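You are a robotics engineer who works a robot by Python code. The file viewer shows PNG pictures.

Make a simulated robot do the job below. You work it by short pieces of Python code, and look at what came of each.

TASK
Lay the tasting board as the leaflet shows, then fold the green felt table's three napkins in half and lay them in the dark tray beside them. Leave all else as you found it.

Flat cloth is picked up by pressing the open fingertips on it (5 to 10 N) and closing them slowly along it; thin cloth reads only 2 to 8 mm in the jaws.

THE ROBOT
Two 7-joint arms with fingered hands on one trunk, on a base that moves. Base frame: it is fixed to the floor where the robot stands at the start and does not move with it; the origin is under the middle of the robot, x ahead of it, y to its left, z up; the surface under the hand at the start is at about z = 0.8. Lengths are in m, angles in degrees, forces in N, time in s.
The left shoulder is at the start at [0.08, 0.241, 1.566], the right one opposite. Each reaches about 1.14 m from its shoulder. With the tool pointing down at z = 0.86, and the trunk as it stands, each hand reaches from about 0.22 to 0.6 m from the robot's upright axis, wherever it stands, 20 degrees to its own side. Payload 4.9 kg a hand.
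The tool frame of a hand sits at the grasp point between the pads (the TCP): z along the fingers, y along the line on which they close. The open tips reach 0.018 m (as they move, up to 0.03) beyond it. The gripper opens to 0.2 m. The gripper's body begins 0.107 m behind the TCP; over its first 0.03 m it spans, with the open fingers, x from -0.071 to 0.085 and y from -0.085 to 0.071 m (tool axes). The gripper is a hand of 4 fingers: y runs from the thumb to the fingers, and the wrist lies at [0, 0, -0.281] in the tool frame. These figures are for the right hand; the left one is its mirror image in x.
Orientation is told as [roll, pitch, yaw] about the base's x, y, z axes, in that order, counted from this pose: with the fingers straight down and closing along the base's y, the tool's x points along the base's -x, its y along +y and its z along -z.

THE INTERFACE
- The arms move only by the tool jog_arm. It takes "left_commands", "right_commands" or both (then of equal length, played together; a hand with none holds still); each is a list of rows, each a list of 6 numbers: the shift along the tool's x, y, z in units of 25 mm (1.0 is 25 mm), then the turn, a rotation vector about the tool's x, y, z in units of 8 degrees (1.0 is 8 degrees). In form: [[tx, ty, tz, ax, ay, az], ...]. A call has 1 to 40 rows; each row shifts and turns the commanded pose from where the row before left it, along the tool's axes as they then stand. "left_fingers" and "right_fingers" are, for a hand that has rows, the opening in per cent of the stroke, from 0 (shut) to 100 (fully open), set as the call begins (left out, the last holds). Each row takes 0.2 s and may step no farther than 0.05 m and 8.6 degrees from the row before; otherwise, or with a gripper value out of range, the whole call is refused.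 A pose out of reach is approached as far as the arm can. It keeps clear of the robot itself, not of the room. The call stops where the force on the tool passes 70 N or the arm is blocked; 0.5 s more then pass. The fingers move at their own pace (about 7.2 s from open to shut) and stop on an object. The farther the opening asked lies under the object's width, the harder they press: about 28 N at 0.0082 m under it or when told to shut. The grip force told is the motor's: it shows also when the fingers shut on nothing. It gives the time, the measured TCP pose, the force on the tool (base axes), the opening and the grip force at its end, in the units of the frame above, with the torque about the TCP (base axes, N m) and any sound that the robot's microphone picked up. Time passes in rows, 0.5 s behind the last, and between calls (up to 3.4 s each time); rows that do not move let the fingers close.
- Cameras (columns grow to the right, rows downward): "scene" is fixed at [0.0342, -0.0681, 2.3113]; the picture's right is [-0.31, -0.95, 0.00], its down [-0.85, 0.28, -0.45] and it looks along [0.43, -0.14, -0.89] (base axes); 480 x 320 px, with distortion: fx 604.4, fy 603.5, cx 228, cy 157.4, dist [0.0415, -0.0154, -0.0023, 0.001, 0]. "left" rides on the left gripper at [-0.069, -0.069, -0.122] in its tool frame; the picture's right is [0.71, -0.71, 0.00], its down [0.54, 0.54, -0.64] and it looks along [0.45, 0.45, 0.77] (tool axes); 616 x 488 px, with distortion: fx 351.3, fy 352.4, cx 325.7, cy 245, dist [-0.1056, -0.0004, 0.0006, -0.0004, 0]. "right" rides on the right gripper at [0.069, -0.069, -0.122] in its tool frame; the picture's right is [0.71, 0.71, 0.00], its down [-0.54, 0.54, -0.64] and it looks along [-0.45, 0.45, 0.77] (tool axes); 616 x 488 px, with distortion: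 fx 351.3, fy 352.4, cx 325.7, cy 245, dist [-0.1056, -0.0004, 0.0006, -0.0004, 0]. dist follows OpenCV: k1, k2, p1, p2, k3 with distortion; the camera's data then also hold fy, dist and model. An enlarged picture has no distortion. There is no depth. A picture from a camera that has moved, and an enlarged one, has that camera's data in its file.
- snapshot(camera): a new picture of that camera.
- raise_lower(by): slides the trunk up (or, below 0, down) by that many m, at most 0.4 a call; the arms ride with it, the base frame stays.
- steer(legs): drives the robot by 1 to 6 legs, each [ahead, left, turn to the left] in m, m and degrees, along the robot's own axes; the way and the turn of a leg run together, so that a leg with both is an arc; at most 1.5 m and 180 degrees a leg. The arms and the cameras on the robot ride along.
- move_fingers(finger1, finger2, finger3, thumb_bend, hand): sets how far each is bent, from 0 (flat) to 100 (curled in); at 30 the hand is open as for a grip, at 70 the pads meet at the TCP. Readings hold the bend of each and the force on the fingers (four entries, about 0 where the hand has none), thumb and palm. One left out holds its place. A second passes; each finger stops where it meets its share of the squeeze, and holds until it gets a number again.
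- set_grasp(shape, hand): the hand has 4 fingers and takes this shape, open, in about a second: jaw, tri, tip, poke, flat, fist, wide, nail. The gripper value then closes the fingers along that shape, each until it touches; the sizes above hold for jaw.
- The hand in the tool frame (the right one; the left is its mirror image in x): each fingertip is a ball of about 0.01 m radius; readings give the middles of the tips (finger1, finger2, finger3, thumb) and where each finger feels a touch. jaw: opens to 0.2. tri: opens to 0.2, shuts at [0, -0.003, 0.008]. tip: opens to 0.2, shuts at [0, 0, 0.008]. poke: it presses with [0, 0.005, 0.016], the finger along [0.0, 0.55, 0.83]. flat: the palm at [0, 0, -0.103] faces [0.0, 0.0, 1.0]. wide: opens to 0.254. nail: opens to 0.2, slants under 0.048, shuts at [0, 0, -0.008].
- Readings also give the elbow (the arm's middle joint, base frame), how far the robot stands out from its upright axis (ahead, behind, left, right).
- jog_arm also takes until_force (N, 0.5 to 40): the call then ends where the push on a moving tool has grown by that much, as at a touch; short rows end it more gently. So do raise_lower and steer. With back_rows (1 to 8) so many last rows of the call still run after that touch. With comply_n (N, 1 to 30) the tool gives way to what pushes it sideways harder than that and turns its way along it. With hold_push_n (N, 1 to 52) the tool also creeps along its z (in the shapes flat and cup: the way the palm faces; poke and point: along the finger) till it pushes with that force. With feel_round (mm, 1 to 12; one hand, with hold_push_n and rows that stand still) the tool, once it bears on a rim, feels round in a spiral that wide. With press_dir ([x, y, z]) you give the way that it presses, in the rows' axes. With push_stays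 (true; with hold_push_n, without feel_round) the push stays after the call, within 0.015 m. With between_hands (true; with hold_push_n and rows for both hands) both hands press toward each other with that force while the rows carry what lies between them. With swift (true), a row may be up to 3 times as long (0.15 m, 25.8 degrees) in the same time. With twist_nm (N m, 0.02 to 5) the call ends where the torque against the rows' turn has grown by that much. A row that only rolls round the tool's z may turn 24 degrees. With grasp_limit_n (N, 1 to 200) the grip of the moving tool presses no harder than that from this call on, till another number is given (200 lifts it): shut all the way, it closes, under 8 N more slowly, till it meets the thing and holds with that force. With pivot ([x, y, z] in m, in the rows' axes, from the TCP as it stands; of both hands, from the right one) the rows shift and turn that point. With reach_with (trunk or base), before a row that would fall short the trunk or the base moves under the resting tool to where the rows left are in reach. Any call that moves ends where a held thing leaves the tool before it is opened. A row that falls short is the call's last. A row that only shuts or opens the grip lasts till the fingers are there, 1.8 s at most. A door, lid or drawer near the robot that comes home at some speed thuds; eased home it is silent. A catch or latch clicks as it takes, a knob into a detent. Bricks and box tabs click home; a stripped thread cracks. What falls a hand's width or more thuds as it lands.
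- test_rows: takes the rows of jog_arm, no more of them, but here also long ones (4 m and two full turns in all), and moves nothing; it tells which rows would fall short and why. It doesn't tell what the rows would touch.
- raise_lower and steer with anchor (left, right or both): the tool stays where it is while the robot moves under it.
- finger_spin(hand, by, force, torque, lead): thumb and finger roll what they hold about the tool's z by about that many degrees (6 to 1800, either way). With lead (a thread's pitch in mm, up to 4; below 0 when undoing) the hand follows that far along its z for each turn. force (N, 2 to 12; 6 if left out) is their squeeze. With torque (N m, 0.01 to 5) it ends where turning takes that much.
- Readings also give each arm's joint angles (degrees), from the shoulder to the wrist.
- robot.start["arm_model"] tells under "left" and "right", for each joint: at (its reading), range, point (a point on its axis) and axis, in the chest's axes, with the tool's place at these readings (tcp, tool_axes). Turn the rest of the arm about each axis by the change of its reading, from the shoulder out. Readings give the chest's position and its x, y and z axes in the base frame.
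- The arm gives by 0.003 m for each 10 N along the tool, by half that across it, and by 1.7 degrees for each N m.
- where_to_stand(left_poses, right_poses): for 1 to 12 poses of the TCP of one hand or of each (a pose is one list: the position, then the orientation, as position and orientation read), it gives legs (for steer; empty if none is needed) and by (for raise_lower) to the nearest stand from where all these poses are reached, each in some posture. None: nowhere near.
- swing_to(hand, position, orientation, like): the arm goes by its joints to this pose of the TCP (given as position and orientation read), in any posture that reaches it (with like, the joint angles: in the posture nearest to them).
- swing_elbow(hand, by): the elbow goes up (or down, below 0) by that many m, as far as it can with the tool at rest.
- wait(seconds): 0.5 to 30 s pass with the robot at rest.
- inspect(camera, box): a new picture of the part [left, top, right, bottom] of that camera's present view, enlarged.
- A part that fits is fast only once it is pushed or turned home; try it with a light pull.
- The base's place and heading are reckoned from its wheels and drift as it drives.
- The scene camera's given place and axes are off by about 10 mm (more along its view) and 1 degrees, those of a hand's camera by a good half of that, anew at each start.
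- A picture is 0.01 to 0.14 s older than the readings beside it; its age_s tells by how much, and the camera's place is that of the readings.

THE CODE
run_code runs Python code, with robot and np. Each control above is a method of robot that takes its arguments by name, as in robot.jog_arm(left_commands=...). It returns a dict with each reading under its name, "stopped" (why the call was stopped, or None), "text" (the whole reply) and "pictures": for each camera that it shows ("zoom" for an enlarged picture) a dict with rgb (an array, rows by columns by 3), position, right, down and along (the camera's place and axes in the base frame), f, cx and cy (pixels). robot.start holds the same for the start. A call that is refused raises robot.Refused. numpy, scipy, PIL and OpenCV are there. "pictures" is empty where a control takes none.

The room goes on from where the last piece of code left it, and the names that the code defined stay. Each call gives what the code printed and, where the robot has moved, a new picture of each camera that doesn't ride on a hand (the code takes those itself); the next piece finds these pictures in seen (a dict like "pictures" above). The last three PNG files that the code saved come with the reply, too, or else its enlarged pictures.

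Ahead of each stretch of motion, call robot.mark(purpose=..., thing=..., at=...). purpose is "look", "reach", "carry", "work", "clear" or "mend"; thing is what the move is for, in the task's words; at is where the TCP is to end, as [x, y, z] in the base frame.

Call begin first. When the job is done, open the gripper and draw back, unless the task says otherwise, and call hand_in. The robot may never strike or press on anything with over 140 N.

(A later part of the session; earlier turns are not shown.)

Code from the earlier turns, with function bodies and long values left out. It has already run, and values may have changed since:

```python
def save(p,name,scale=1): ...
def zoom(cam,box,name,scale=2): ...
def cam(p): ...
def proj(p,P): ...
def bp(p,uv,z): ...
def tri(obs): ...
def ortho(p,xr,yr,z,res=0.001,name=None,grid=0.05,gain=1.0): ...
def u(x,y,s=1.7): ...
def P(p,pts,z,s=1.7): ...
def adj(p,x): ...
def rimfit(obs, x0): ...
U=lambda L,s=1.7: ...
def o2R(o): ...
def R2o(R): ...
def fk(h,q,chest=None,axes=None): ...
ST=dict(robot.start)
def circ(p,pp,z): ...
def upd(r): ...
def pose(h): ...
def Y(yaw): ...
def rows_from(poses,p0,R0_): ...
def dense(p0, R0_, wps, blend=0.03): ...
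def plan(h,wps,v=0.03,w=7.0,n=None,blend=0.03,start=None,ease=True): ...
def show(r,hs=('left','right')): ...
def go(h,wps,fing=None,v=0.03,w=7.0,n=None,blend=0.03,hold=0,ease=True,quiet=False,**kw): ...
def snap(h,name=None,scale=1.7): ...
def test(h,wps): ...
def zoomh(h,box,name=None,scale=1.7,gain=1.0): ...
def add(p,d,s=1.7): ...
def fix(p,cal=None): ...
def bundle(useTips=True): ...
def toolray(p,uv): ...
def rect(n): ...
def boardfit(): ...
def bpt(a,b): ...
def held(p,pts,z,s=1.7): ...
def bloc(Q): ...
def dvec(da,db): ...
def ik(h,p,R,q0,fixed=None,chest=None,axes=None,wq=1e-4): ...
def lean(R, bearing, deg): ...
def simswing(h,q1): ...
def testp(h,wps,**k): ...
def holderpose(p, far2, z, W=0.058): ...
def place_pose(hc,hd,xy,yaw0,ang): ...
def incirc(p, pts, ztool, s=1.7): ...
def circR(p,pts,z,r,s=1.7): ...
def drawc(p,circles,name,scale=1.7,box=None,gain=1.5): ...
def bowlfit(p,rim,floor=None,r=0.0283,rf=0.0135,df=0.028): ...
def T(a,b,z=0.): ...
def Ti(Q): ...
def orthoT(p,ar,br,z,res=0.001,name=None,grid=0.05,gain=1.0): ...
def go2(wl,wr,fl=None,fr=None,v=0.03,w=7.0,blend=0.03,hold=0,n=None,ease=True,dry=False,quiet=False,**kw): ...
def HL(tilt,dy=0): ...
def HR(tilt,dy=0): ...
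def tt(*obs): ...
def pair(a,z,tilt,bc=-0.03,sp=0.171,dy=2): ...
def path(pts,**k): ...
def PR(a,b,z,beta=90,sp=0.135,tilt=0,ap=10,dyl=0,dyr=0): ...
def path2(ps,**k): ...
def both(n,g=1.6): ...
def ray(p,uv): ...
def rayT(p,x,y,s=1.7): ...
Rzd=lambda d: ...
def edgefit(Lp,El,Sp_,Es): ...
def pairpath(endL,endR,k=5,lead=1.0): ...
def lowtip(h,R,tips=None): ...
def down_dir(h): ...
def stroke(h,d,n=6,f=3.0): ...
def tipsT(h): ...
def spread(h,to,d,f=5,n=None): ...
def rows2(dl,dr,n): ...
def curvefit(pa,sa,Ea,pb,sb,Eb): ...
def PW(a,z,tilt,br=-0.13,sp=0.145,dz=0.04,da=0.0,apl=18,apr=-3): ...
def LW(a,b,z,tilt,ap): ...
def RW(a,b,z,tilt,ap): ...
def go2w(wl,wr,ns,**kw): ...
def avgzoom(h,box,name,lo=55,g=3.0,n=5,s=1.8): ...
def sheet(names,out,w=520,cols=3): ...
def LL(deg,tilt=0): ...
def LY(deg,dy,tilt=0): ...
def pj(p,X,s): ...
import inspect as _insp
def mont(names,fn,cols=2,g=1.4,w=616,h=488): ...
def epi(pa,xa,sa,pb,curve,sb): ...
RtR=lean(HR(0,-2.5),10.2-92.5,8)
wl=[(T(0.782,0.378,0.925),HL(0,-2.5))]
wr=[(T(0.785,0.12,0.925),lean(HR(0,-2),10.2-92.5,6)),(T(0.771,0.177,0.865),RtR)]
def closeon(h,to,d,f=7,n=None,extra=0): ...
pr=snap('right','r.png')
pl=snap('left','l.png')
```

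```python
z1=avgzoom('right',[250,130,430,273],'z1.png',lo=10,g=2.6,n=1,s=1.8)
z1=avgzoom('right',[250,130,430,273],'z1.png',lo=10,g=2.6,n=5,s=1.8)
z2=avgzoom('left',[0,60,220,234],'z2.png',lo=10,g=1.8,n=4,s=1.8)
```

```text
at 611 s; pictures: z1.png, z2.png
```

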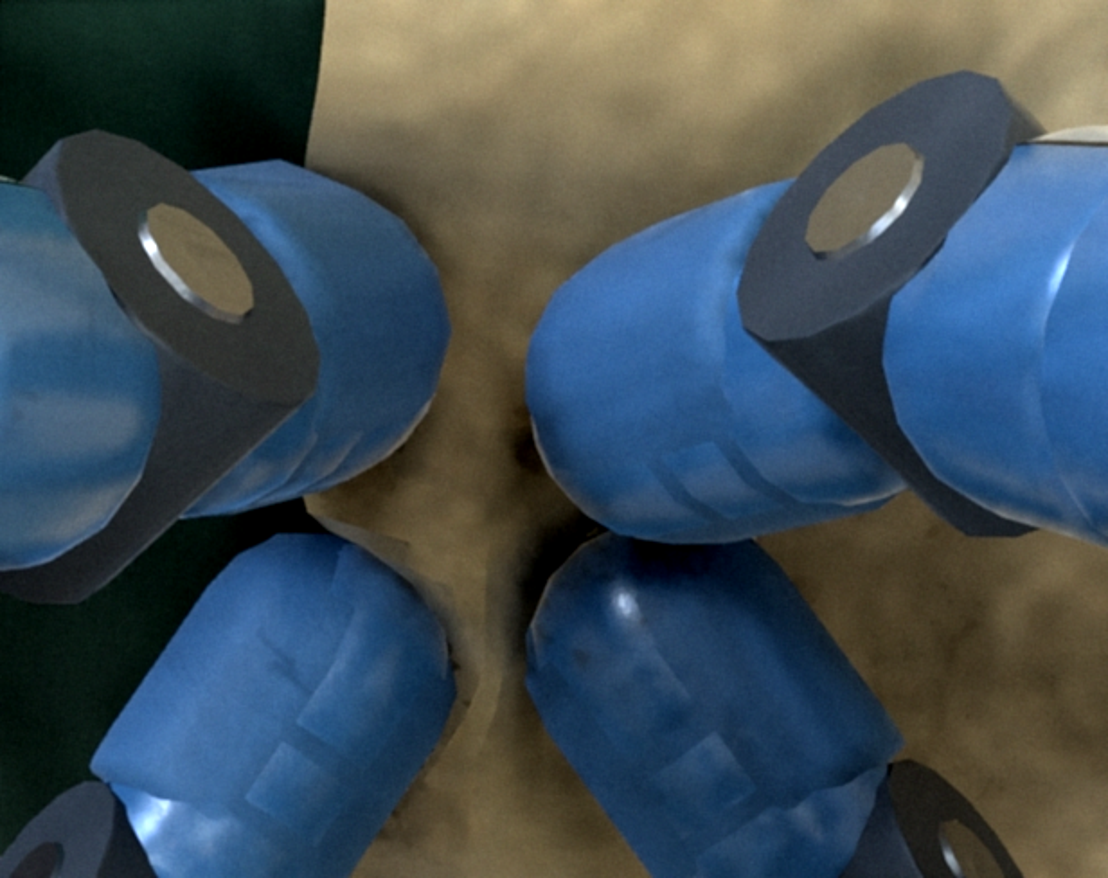

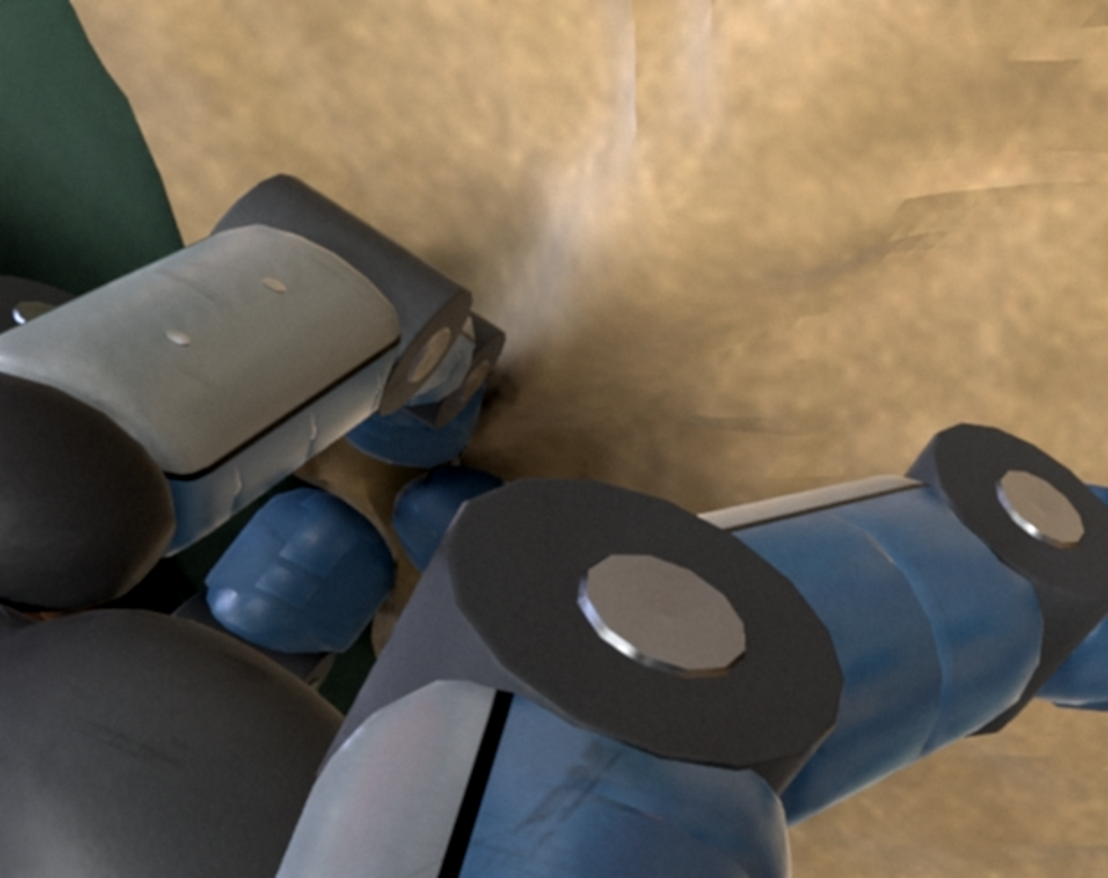

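```python
import cv2
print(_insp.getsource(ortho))
def oimg(p,z=0.803,res=0.0005):
    o=orthoT(p,(0.60,0.95),(0.10,0.45),z,res=res,name=None)
    return o
o=oimg(pr); print(type(o), getattr(o,'shape',getattr(o,'size',None)))
orthoT(pr,(0.62,0.95),(0.10,0.45),0.803,res=0.0004,name='o1.png',grid=0.02,gain=1.6)
orthoT(pl,(0.62,0.95),(0.10,0.45),0.803,res=0.0004,name='o2.png',grid=0.02,gain=1.3);
```

```text
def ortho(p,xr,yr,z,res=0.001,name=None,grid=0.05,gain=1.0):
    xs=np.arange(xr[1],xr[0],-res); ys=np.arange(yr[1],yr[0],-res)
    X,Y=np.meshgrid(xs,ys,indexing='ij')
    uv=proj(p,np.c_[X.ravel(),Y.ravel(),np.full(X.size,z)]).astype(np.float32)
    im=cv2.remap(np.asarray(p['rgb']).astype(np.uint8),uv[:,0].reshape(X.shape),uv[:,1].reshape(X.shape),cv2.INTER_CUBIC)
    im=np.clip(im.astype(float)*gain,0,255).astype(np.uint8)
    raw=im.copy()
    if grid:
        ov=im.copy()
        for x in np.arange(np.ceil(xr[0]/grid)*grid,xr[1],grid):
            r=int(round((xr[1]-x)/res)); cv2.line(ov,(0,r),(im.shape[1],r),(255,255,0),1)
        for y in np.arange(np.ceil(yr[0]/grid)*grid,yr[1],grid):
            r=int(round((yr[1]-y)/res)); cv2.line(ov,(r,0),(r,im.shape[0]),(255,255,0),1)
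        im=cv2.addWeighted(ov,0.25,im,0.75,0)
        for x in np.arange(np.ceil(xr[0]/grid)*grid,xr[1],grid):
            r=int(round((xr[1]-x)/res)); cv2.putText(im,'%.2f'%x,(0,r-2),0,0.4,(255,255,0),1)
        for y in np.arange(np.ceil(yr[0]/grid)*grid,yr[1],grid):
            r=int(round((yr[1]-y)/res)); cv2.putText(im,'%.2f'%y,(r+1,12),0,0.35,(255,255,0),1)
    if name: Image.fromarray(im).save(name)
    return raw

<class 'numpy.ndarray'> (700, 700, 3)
at 611 s; pictures: o1.png, o2.png
```

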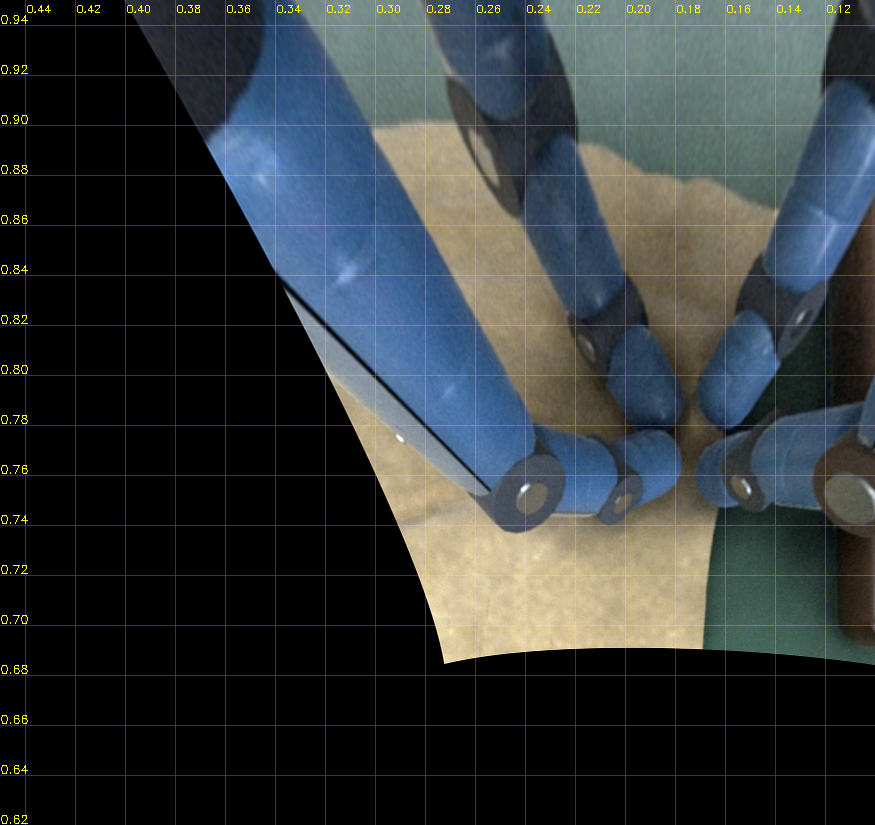

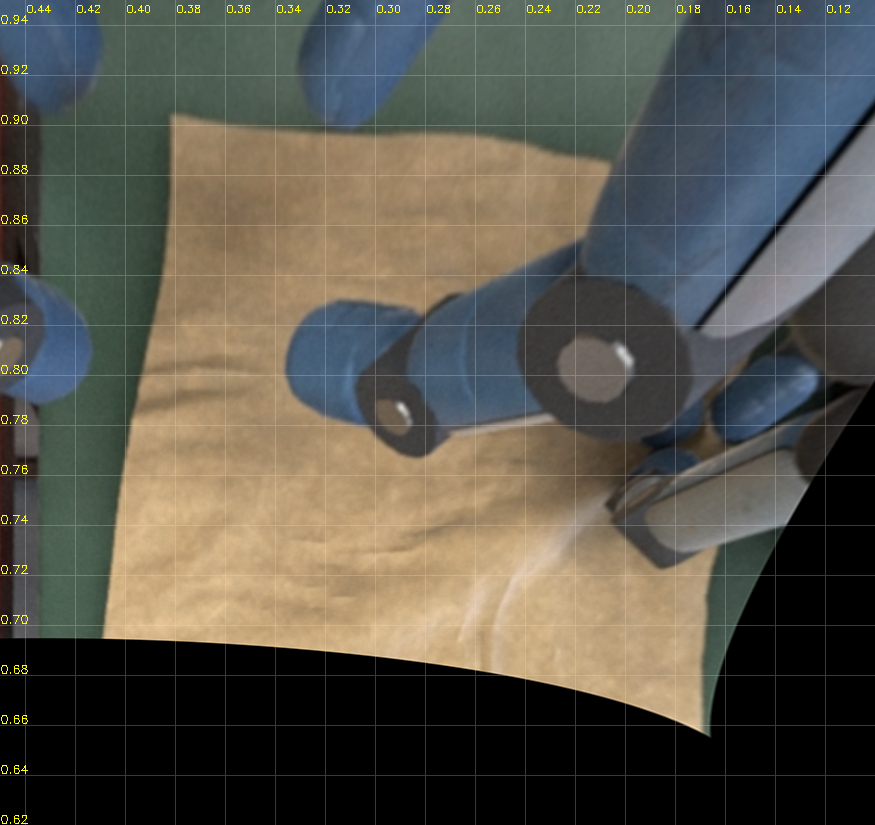

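```python
RtL=lean(HL(0,-7),10.2+83,13)
robot.mark(purpose='reach',thing='tan napkin',at=[float(x) for x in T(0.782,0.397,0.826)])
wl=[(T(0.782,0.392,0.885),RtL),(T(0.782,0.396,0.836),RtL)]
print(testp('left',wl,v=0.014,blend=0.02))
go('left',wl,v=0.014,blend=0.02,until_force=8)
print(tipsT('left'))
pl=snap('left','l.png')
z1=avgzoom('left',[220,110,440,284],'z1.png',lo=20,g=1.9,n=4,s=1.8)
```

```text
every row is in reach
t 615.1 stopped None chest z 1.5377
left [0.6992, 0.528, 0.8361] [-9.3, 9.0, -132.3] F [0.3, -0.1, 0.1] w 0.068 g 0.0 elbow [0.289, 0.406, 1.126]
   q [4.7, 18.1, -7.2, 75.9, -10.7, -92.7, -50.1] ff [0.0, 0.0, 0.0, 0.1, 0.0, 0.0] tips [[-0.0425, -0.0003, 0.0082], [-0.0006, 0.0425, 0.0087], [0.0444, -0.0005, 0.0084], [-0.0001, -0.0435, 0.0075]]
  + right_touch [[0.0123, 0.0048, 0.0149], None, None, [0.0058, -0.021, 0.0177]]
  + left joints allow a turn about the tool's z of [130.0, -230.0]
[[0.7484 0.3723 0.8215]
 [0.8078 0.3648 0.8207]
 [0.8163 0.4248 0.8349]
 [0.7547 0.4308 0.8357]]
at 615 s; pictures: scene, l.png, z1.png
```

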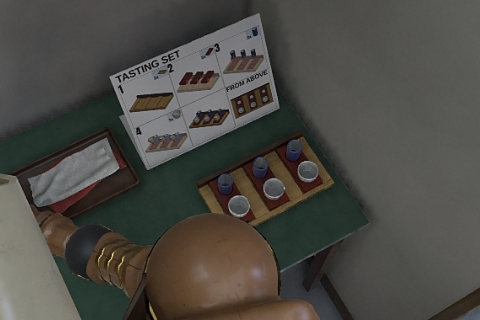

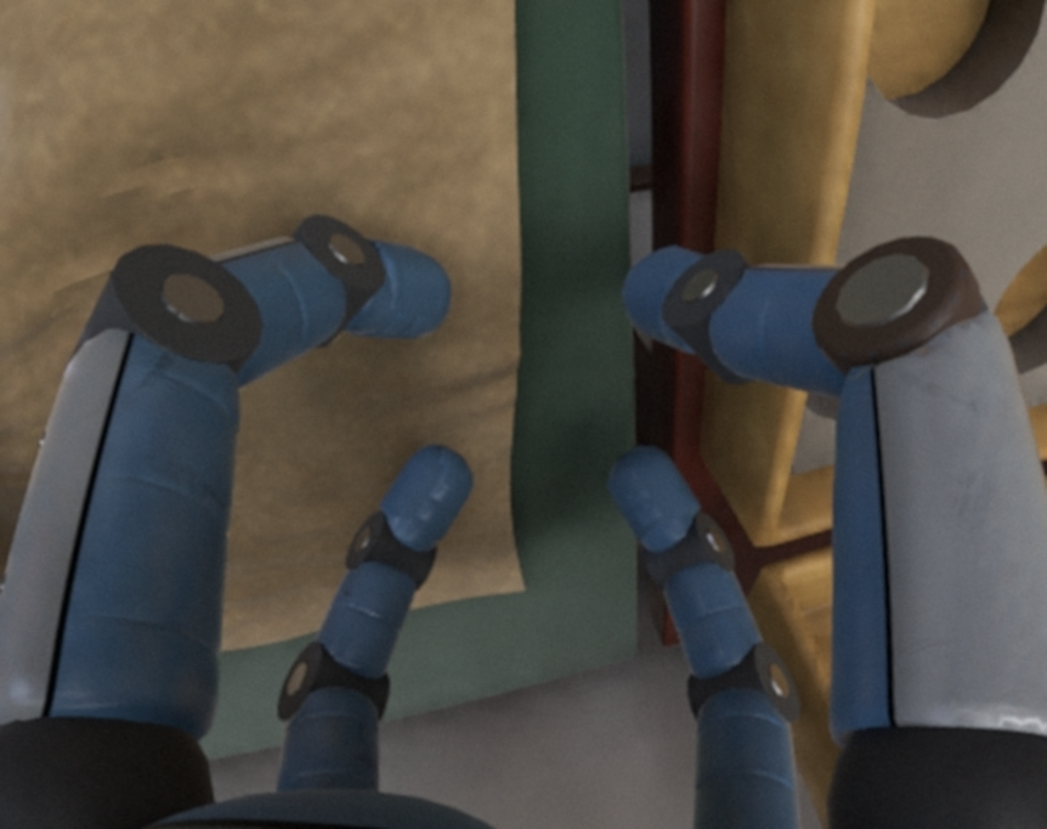

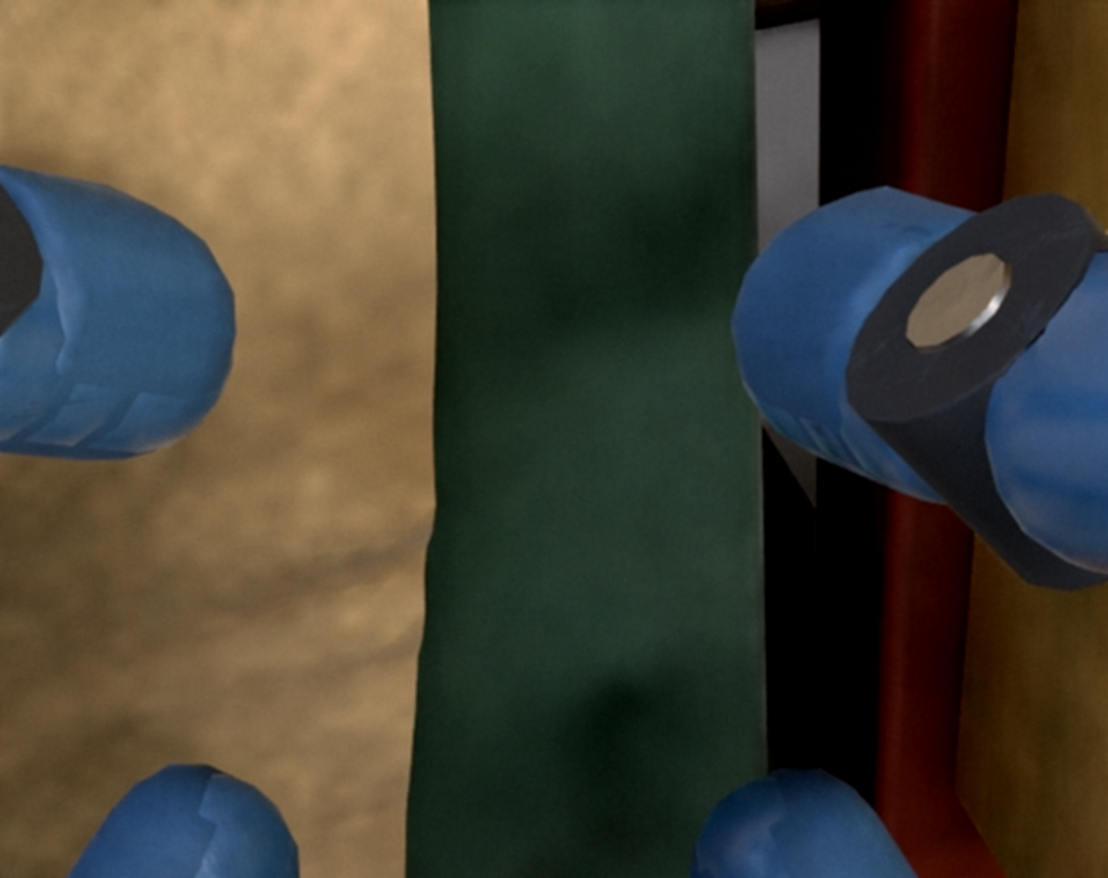

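```python
robot.mark(purpose='work',thing='tan napkin',at=[float(x) for x in T(0.779,0.372,0.82)])
go('left',[(T(0.782,0.397,0.822),RtL)],v=0.003,ease=False,until_force=6,quiet=True)
print(ST['stopped'],tipsT('left'),ST['left_ft_force'])
r=upd(robot.jog_arm(left_commands=[[0.]*6]*3,hold_push_n=7,press_dir=down_dir('left')))
print(tipsT('left'),ST['left_ft_force'],r.get('left_touch'))
r=closeon('left',24,(-0.0009,-0.007,-0.0016)); print(r.get('left_touch'))
pl=snap('left','l.png')
z1=avgzoom('left',[220,110,440,284],'z1.png',lo=20,g=1.9,n=4,s=1.8)
```

```text
stopped in row 5 (left hand): the force on the tool changed by as much as was asked; the commanded pose now lies on the row's line, as far along as the tool got [[0.7495 0.3732 0.8109]
 [0.8089 0.3652 0.8102]
 [0.8179 0.4251 0.8246]
 [0.7564 0.4316 0.8253]] [0.2, 1.0, 2.2]
[[0.7491 0.373  0.8105]
 [0.8084 0.3649 0.8098]
 [0.8175 0.4248 0.8241]
 [0.7559 0.4314 0.8248]] [-0.4, 1.1, 6.0] [[-0.0405, 0.0065, 0.0183], [-0.0053, 0.0414, 0.0188], None, None]
left None [0.5, 1.8, 3.4] 0.0482 0.0 [[0.782  0.3902 0.8219]]
[[0.7576 0.3736 0.8106]
 [0.8011 0.3681 0.8098]
 [0.8082 0.4115 0.8187]
 [0.7612 0.4183 0.8194]]
[[-0.0278, 0.0055, 0.0176], [-0.0059, 0.0277, 0.018], None, None]
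at 619 s; pictures: scene, l.png, z1.png
```

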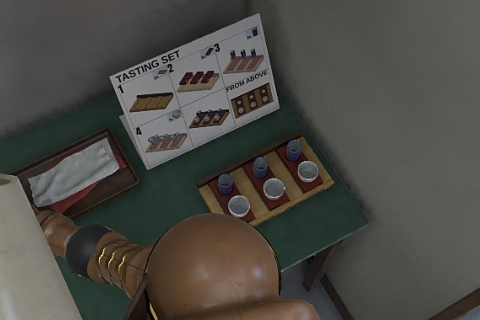

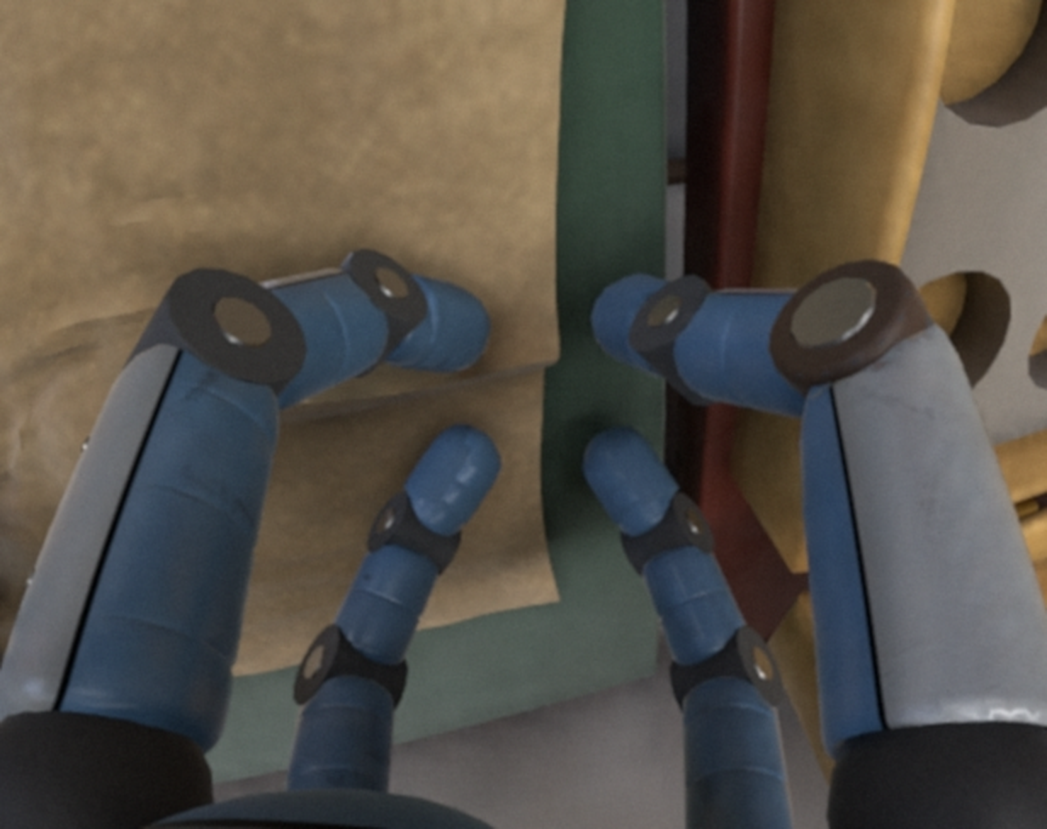

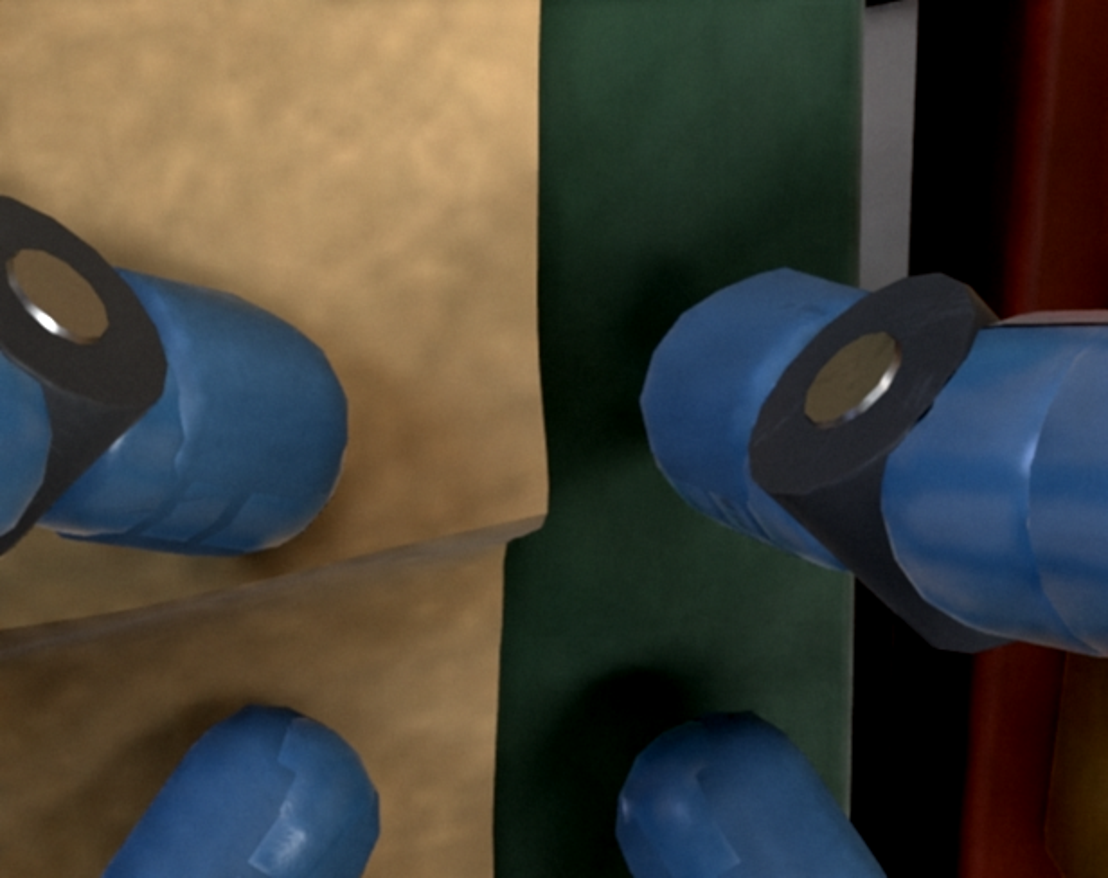

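```python
r=closeon('left',9,(-0.0013,-0.0105,-0.0026)); print(r.get('left_touch'))
pl=snap('left','l.png')
z1=avgzoom('left',[220,130,420,288],'z1.png',lo=20,g=1.9,n=4,s=1.8)
pr=snap('right','r.png')
```

```text
left None [-1.1, 2.8, 4.8] 0.0177 0.0 [[0.7807 0.3791 0.8174]]
[[0.7691 0.3723 0.8102]
 [0.7898 0.3701 0.8107]
 [0.7928 0.3907 0.8135]
 [0.7696 0.3939 0.8138]]
[[-0.0107, 0.0038, 0.0159], [-0.005, 0.0101, 0.0161], None, None]
at 621 s; pictures: scene, l.png, z1.png, r.png
```

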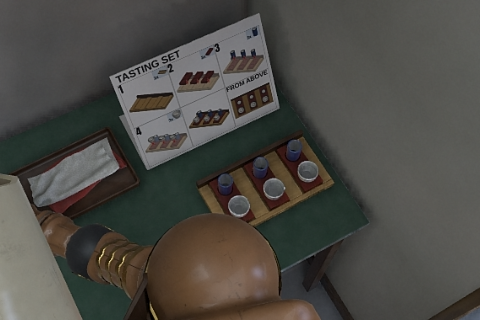

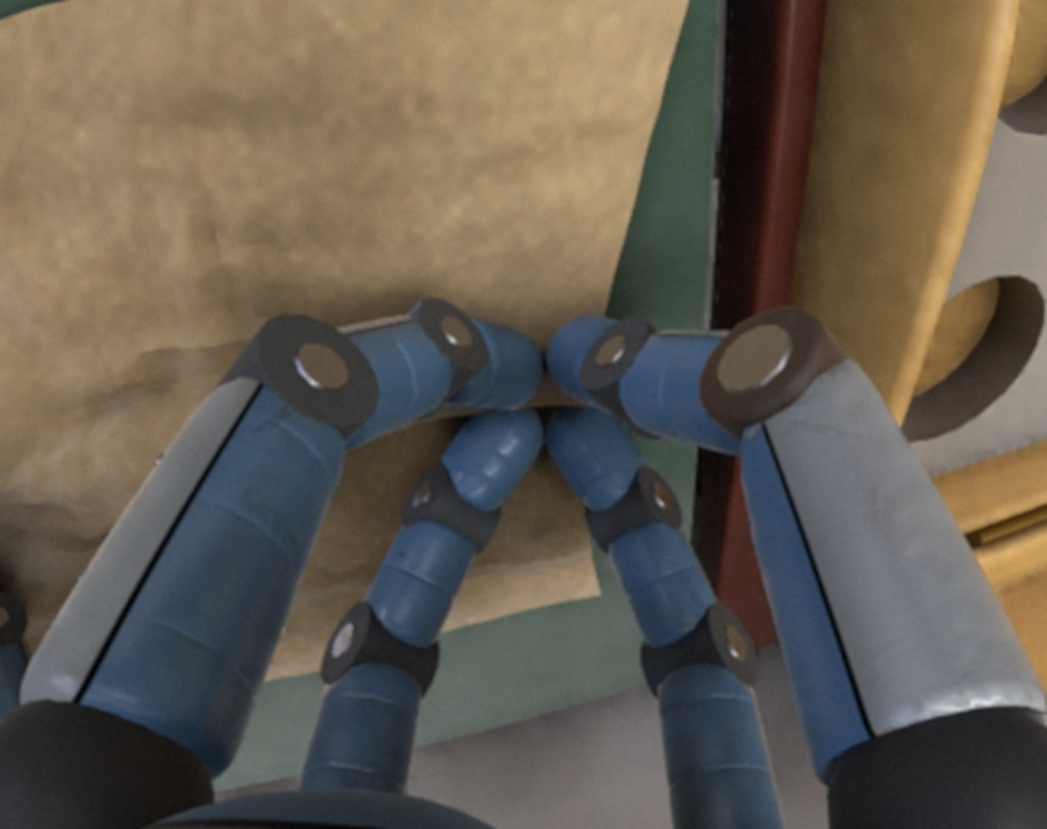

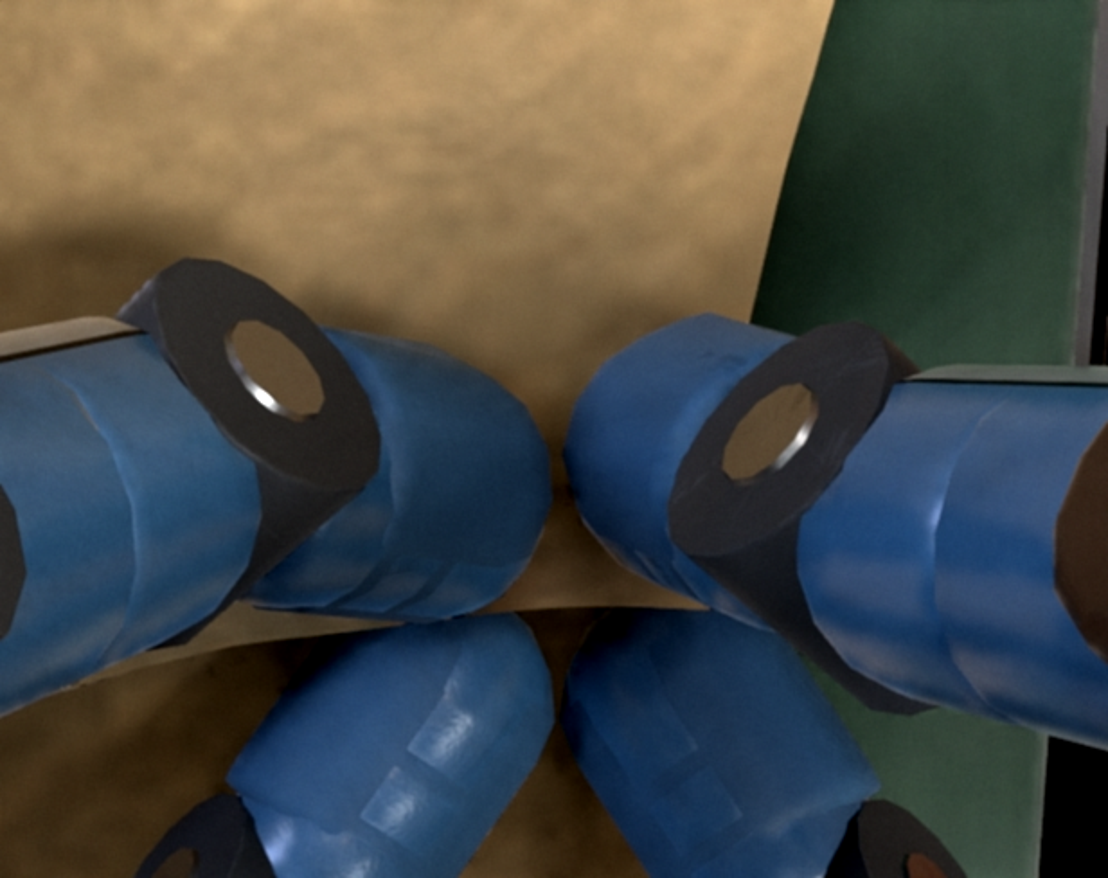

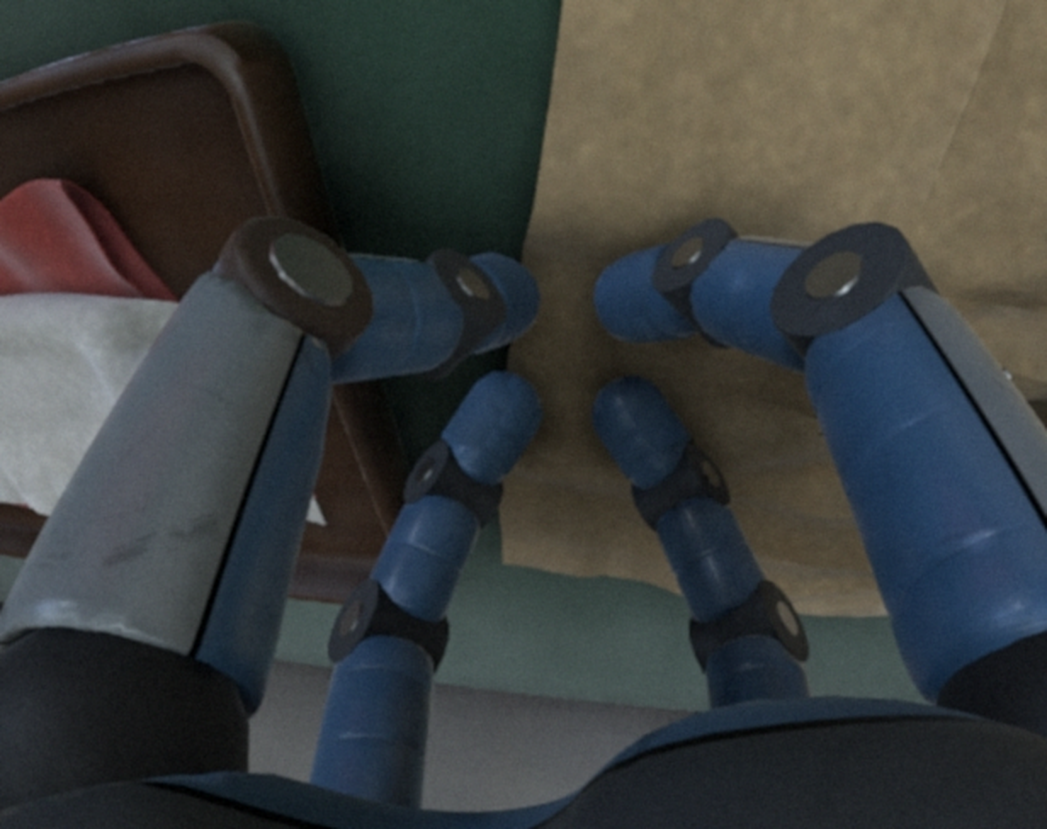

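```python
r=closeon('left',0,(-0.0004,-0.003,-0.0008),f=6,n=4,extra=1)
RtL2=lean(HL(0,-7),10.2+83,3)
pL=Ti(pose('left')[0])[0]
go2([(T(pL[0],pL[1],0.835),RtL),(T(0.778,0.374,0.865),RtL2)],[(T(0.771,0.178,0.84),RtR),(T(0.760,0.178,0.865),RtR)],v=0.009,blend=0.01)
pl=snap('left','l.png'); pr=snap('right','r.png')
print(ST['left_width'],ST['left_gripper_force'])
```

```text
left None [0.1, 2.3, 6.2] 0.0 28.3 [[0.7805 0.3769 0.8204]]
[[0.7701 0.3733 0.8107]
 [0.7885 0.3718 0.8111]
 [0.7902 0.3847 0.8111]
 [0.7751 0.387  0.8135]]
t 625.5 stopped None chest z 1.5376
left [0.6988, 0.5056, 0.8616] [-2.2, 1.9, -131.6] F [0.8, 0.2, -0.4] w 0.0 g 12.5 elbow [0.289, 0.41, 1.126]
   q [5.3, 18.3, -4.6, 80.2, -1.6, -98.0, -52.9] ff [0.0, 0.1, 0.0, 0.0, 0.1, 0.0] tips [[-0.0112, -0.0024, 0.0085], [0.0009, 0.0114, 0.0089], [0.0107, 0.0015, 0.0111], [0.0006, -0.01, 0.0088]]
right [0.7156, 0.3089, 0.8599] [-5.9, -5.8, -37.0] F [0.2, -0.2, -1.5] w 0.027 g 0.0 elbow [0.421, 0.047, 1.179]
   q [-22.8, 31.9, -16.7, 59.6, 2.3, -95.4, -5.7] ff [0.0, 0.0, 0.0, 0.0, 0.0, 0.0] tips [[0.0242, 0.0004, 0.0074], [-0.0007, 0.0238, 0.0078], [-0.0228, -0.0001, 0.0074], [-0.0005, -0.0241, 0.0084]]
  + left joints allow a turn about the tool's z of [130.0, -240.0]
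  + right joints allow a turn about the tool's z of [190.0, -180.0]
T [[0.7773 0.3739 0.8616]] [[0.759  0.1773 0.8599]]
0.0 12.5
at 626 s; pictures: scene, l.png, r.png
```

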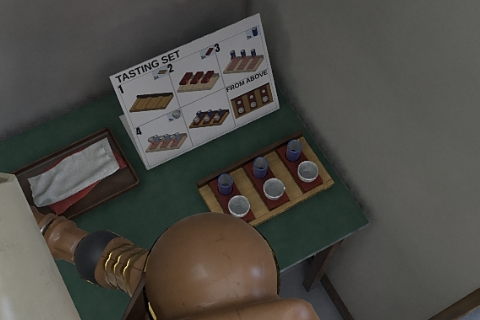

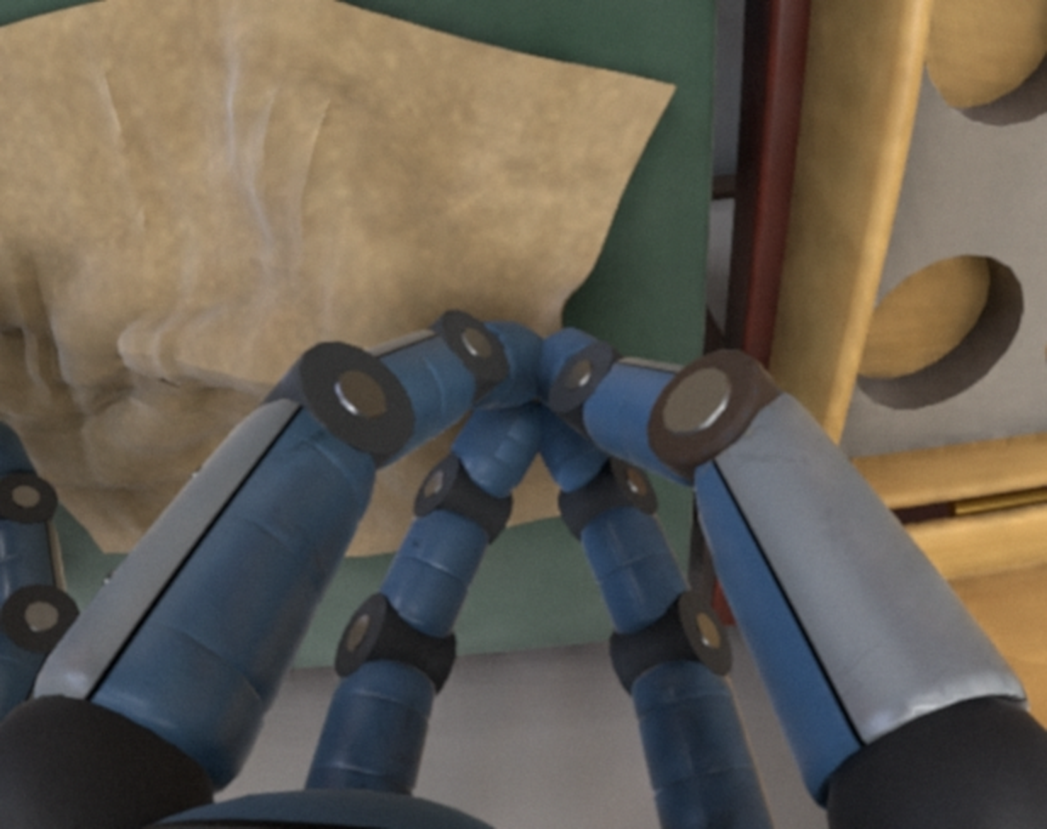

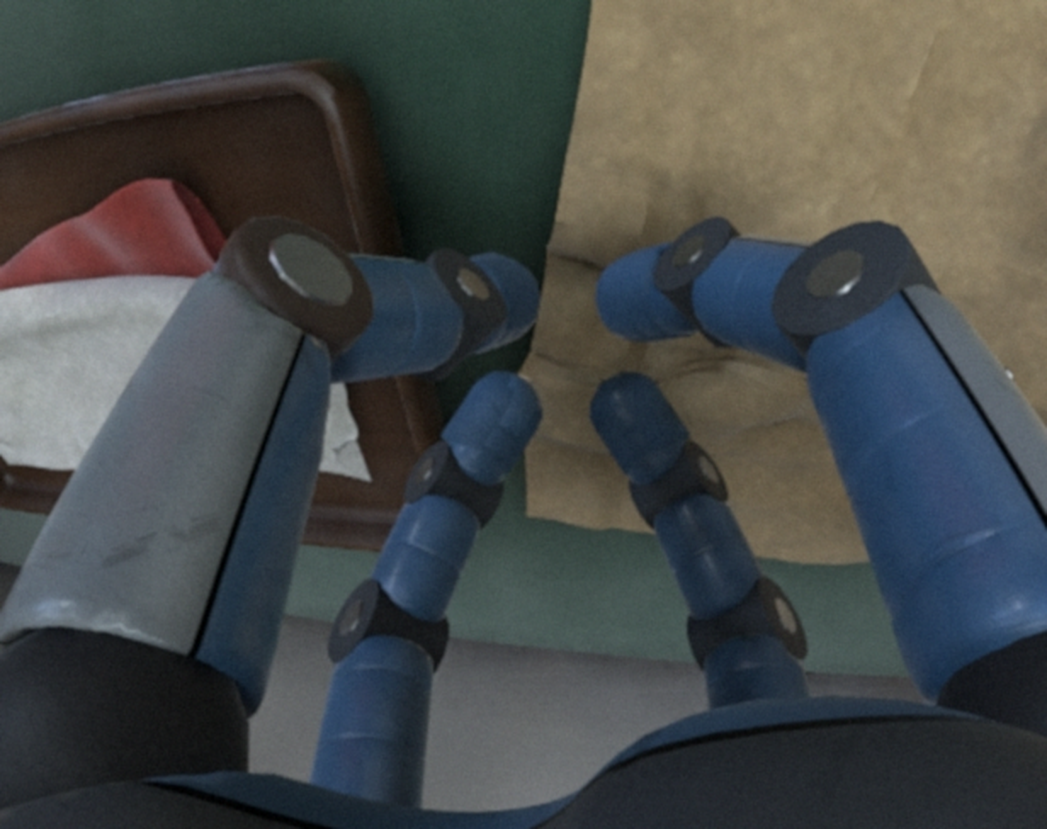

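```python
orthoT(pr,(0.62,0.95),(0.10,0.45),0.803,res=0.0004,name='o1.png',grid=0.02,gain=1.6)
orthoT(pl,(0.62,0.95),(0.10,0.45),0.803,res=0.0004,name='o2.png',grid=0.02,gain=1.3)
z2=avgzoom('scene',[0,170,110,280],'z2.png',lo=10,g=1.6,n=3,s=2.2)
print(Ti(P(fix(pr),[(527,515),(527,440),(530,350),(548,240),(570,120),(591,2),(700,540),(760,557)],0.803,1.7)))
```

```text
[[0.8789 0.1488 0.803 ]
 [0.8327 0.1523 0.803 ]
 [0.7889 0.1567 0.803 ]
 [0.747  0.1655 0.803 ]
 [0.7109 0.1737 0.803 ]
 [0.6813 0.1801 0.803 ]
 [0.8874 0.228  0.803 ]
 [0.8966 0.2566 0.803 ]]
at 626 s; pictures: o1.png, o2.png, z2.png
```

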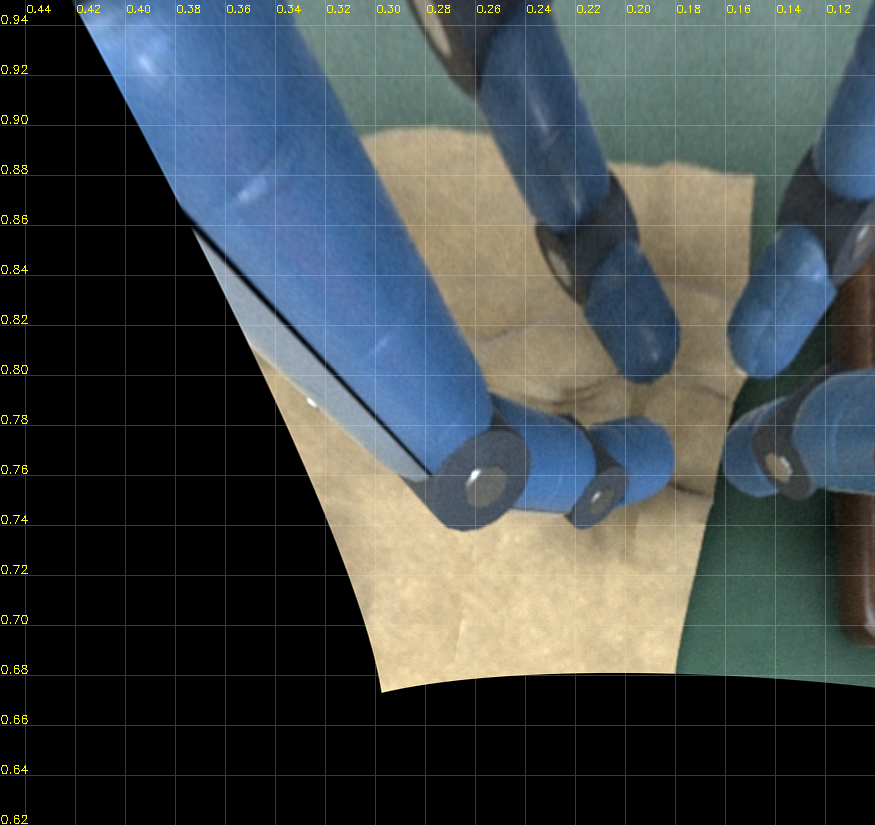

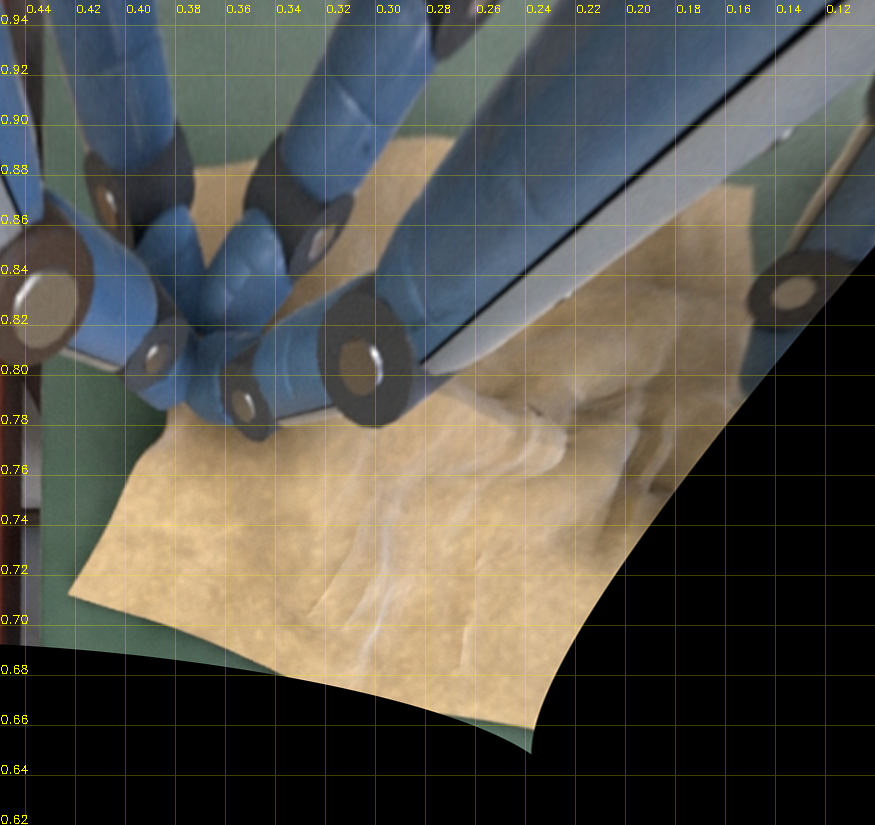

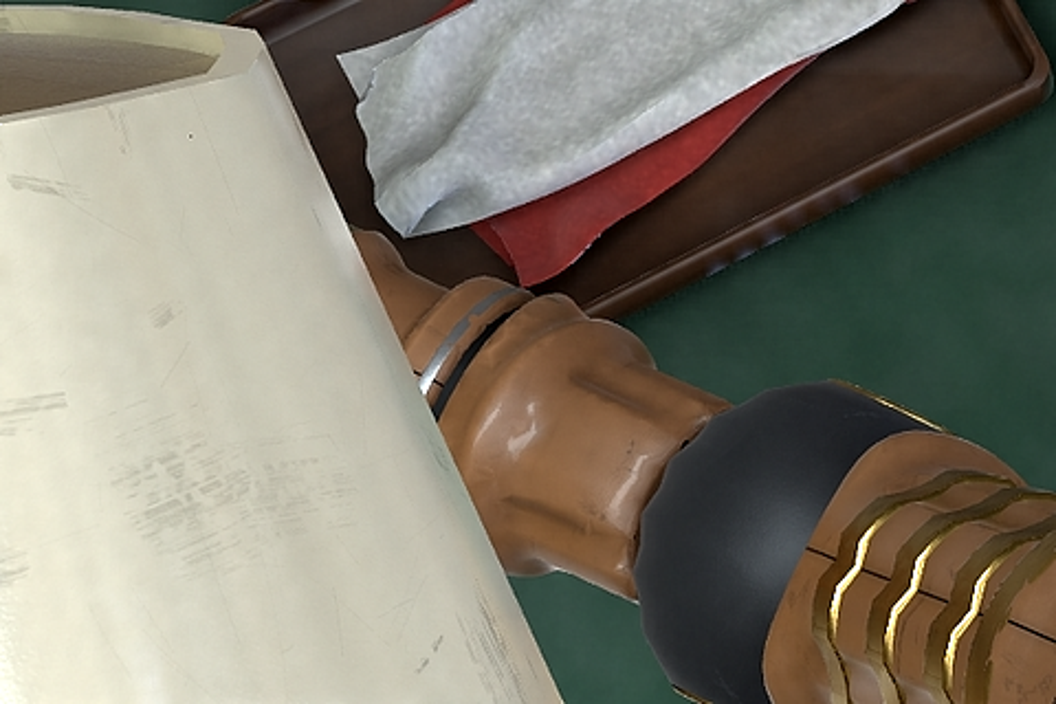

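```python
RtR=lean(HR(0,-5),10.2-95,10); RtL3=lean(HL(0,-5),10.2-95,4)
robot.mark(purpose='reach',thing='tan napkin',at=[float(x) for x in T(0.766,0.175,0.824)])
go2([(T(0.777,0.376,0.858),RtL3)],[(T(0.765,0.176,0.858),RtR),(T(0.7655,0.176,0.834),RtR)],fr=38,n=9,blend=0.008)
print(tipsT('right'))
pr=snap('right','r.png'); pl=snap('left','l.png')
orthoT(pr,(0.62,0.95),(0.10,0.45),0.803,res=0.0004,name='o1.png',grid=0.02,gain=1.6);
```

```text
t 627.9 stopped None chest z 1.5376
left [0.6983, 0.5076, 0.858] [2.7, -2.8, -130.2] F [0.9, 0.8, -1.1] w 0.0 g 12.0 elbow [0.292, 0.417, 1.128]
   q [6.7, 18.8, -2.0, 78.8, 4.5, -98.1, -54.5] ff [0.0, 0.0, 0.0, 0.0, 0.0, 0.1] tips [[-0.0112, -0.0024, 0.0085], [0.0009, 0.0114, 0.0089], [0.0107, 0.0015, 0.0111], [0.0006, -0.01, 0.0088]]
right [0.7224, 0.309, 0.8338] [-7.1, -6.9, -39.1] F [0.5, -0.1, 0.5] w 0.0757 g 0.1 elbow [0.431, 0.061, 1.192]
   q [-24.0, 34.5, -16.4, 51.3, 1.9, -91.2, -3.2] ff [0.1, 0.0, 0.1, 0.1, 0.0, 0.0] tips [[0.0478, 0.0008, 0.008], [0.0002, 0.0483, 0.0079], [-0.0482, 0.0002, 0.0084], [0.0003, -0.0481, 0.0079]]
  + left joints allow a turn about the tool's z of [120.0, -240.0]
  + right joints allow a turn about the tool's z of [190.0, -180.0]
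T [[0.7772 0.3759 0.858 ]] [[0.7657 0.1762 0.8338]]
[[0.7352 0.2113 0.8201]
 [0.8023 0.2057 0.8201]
 [0.7969 0.1386 0.8313]
 [0.7287 0.1445 0.8319]]
at 628 s; pictures: scene, r.png, l.png, o1.png
```

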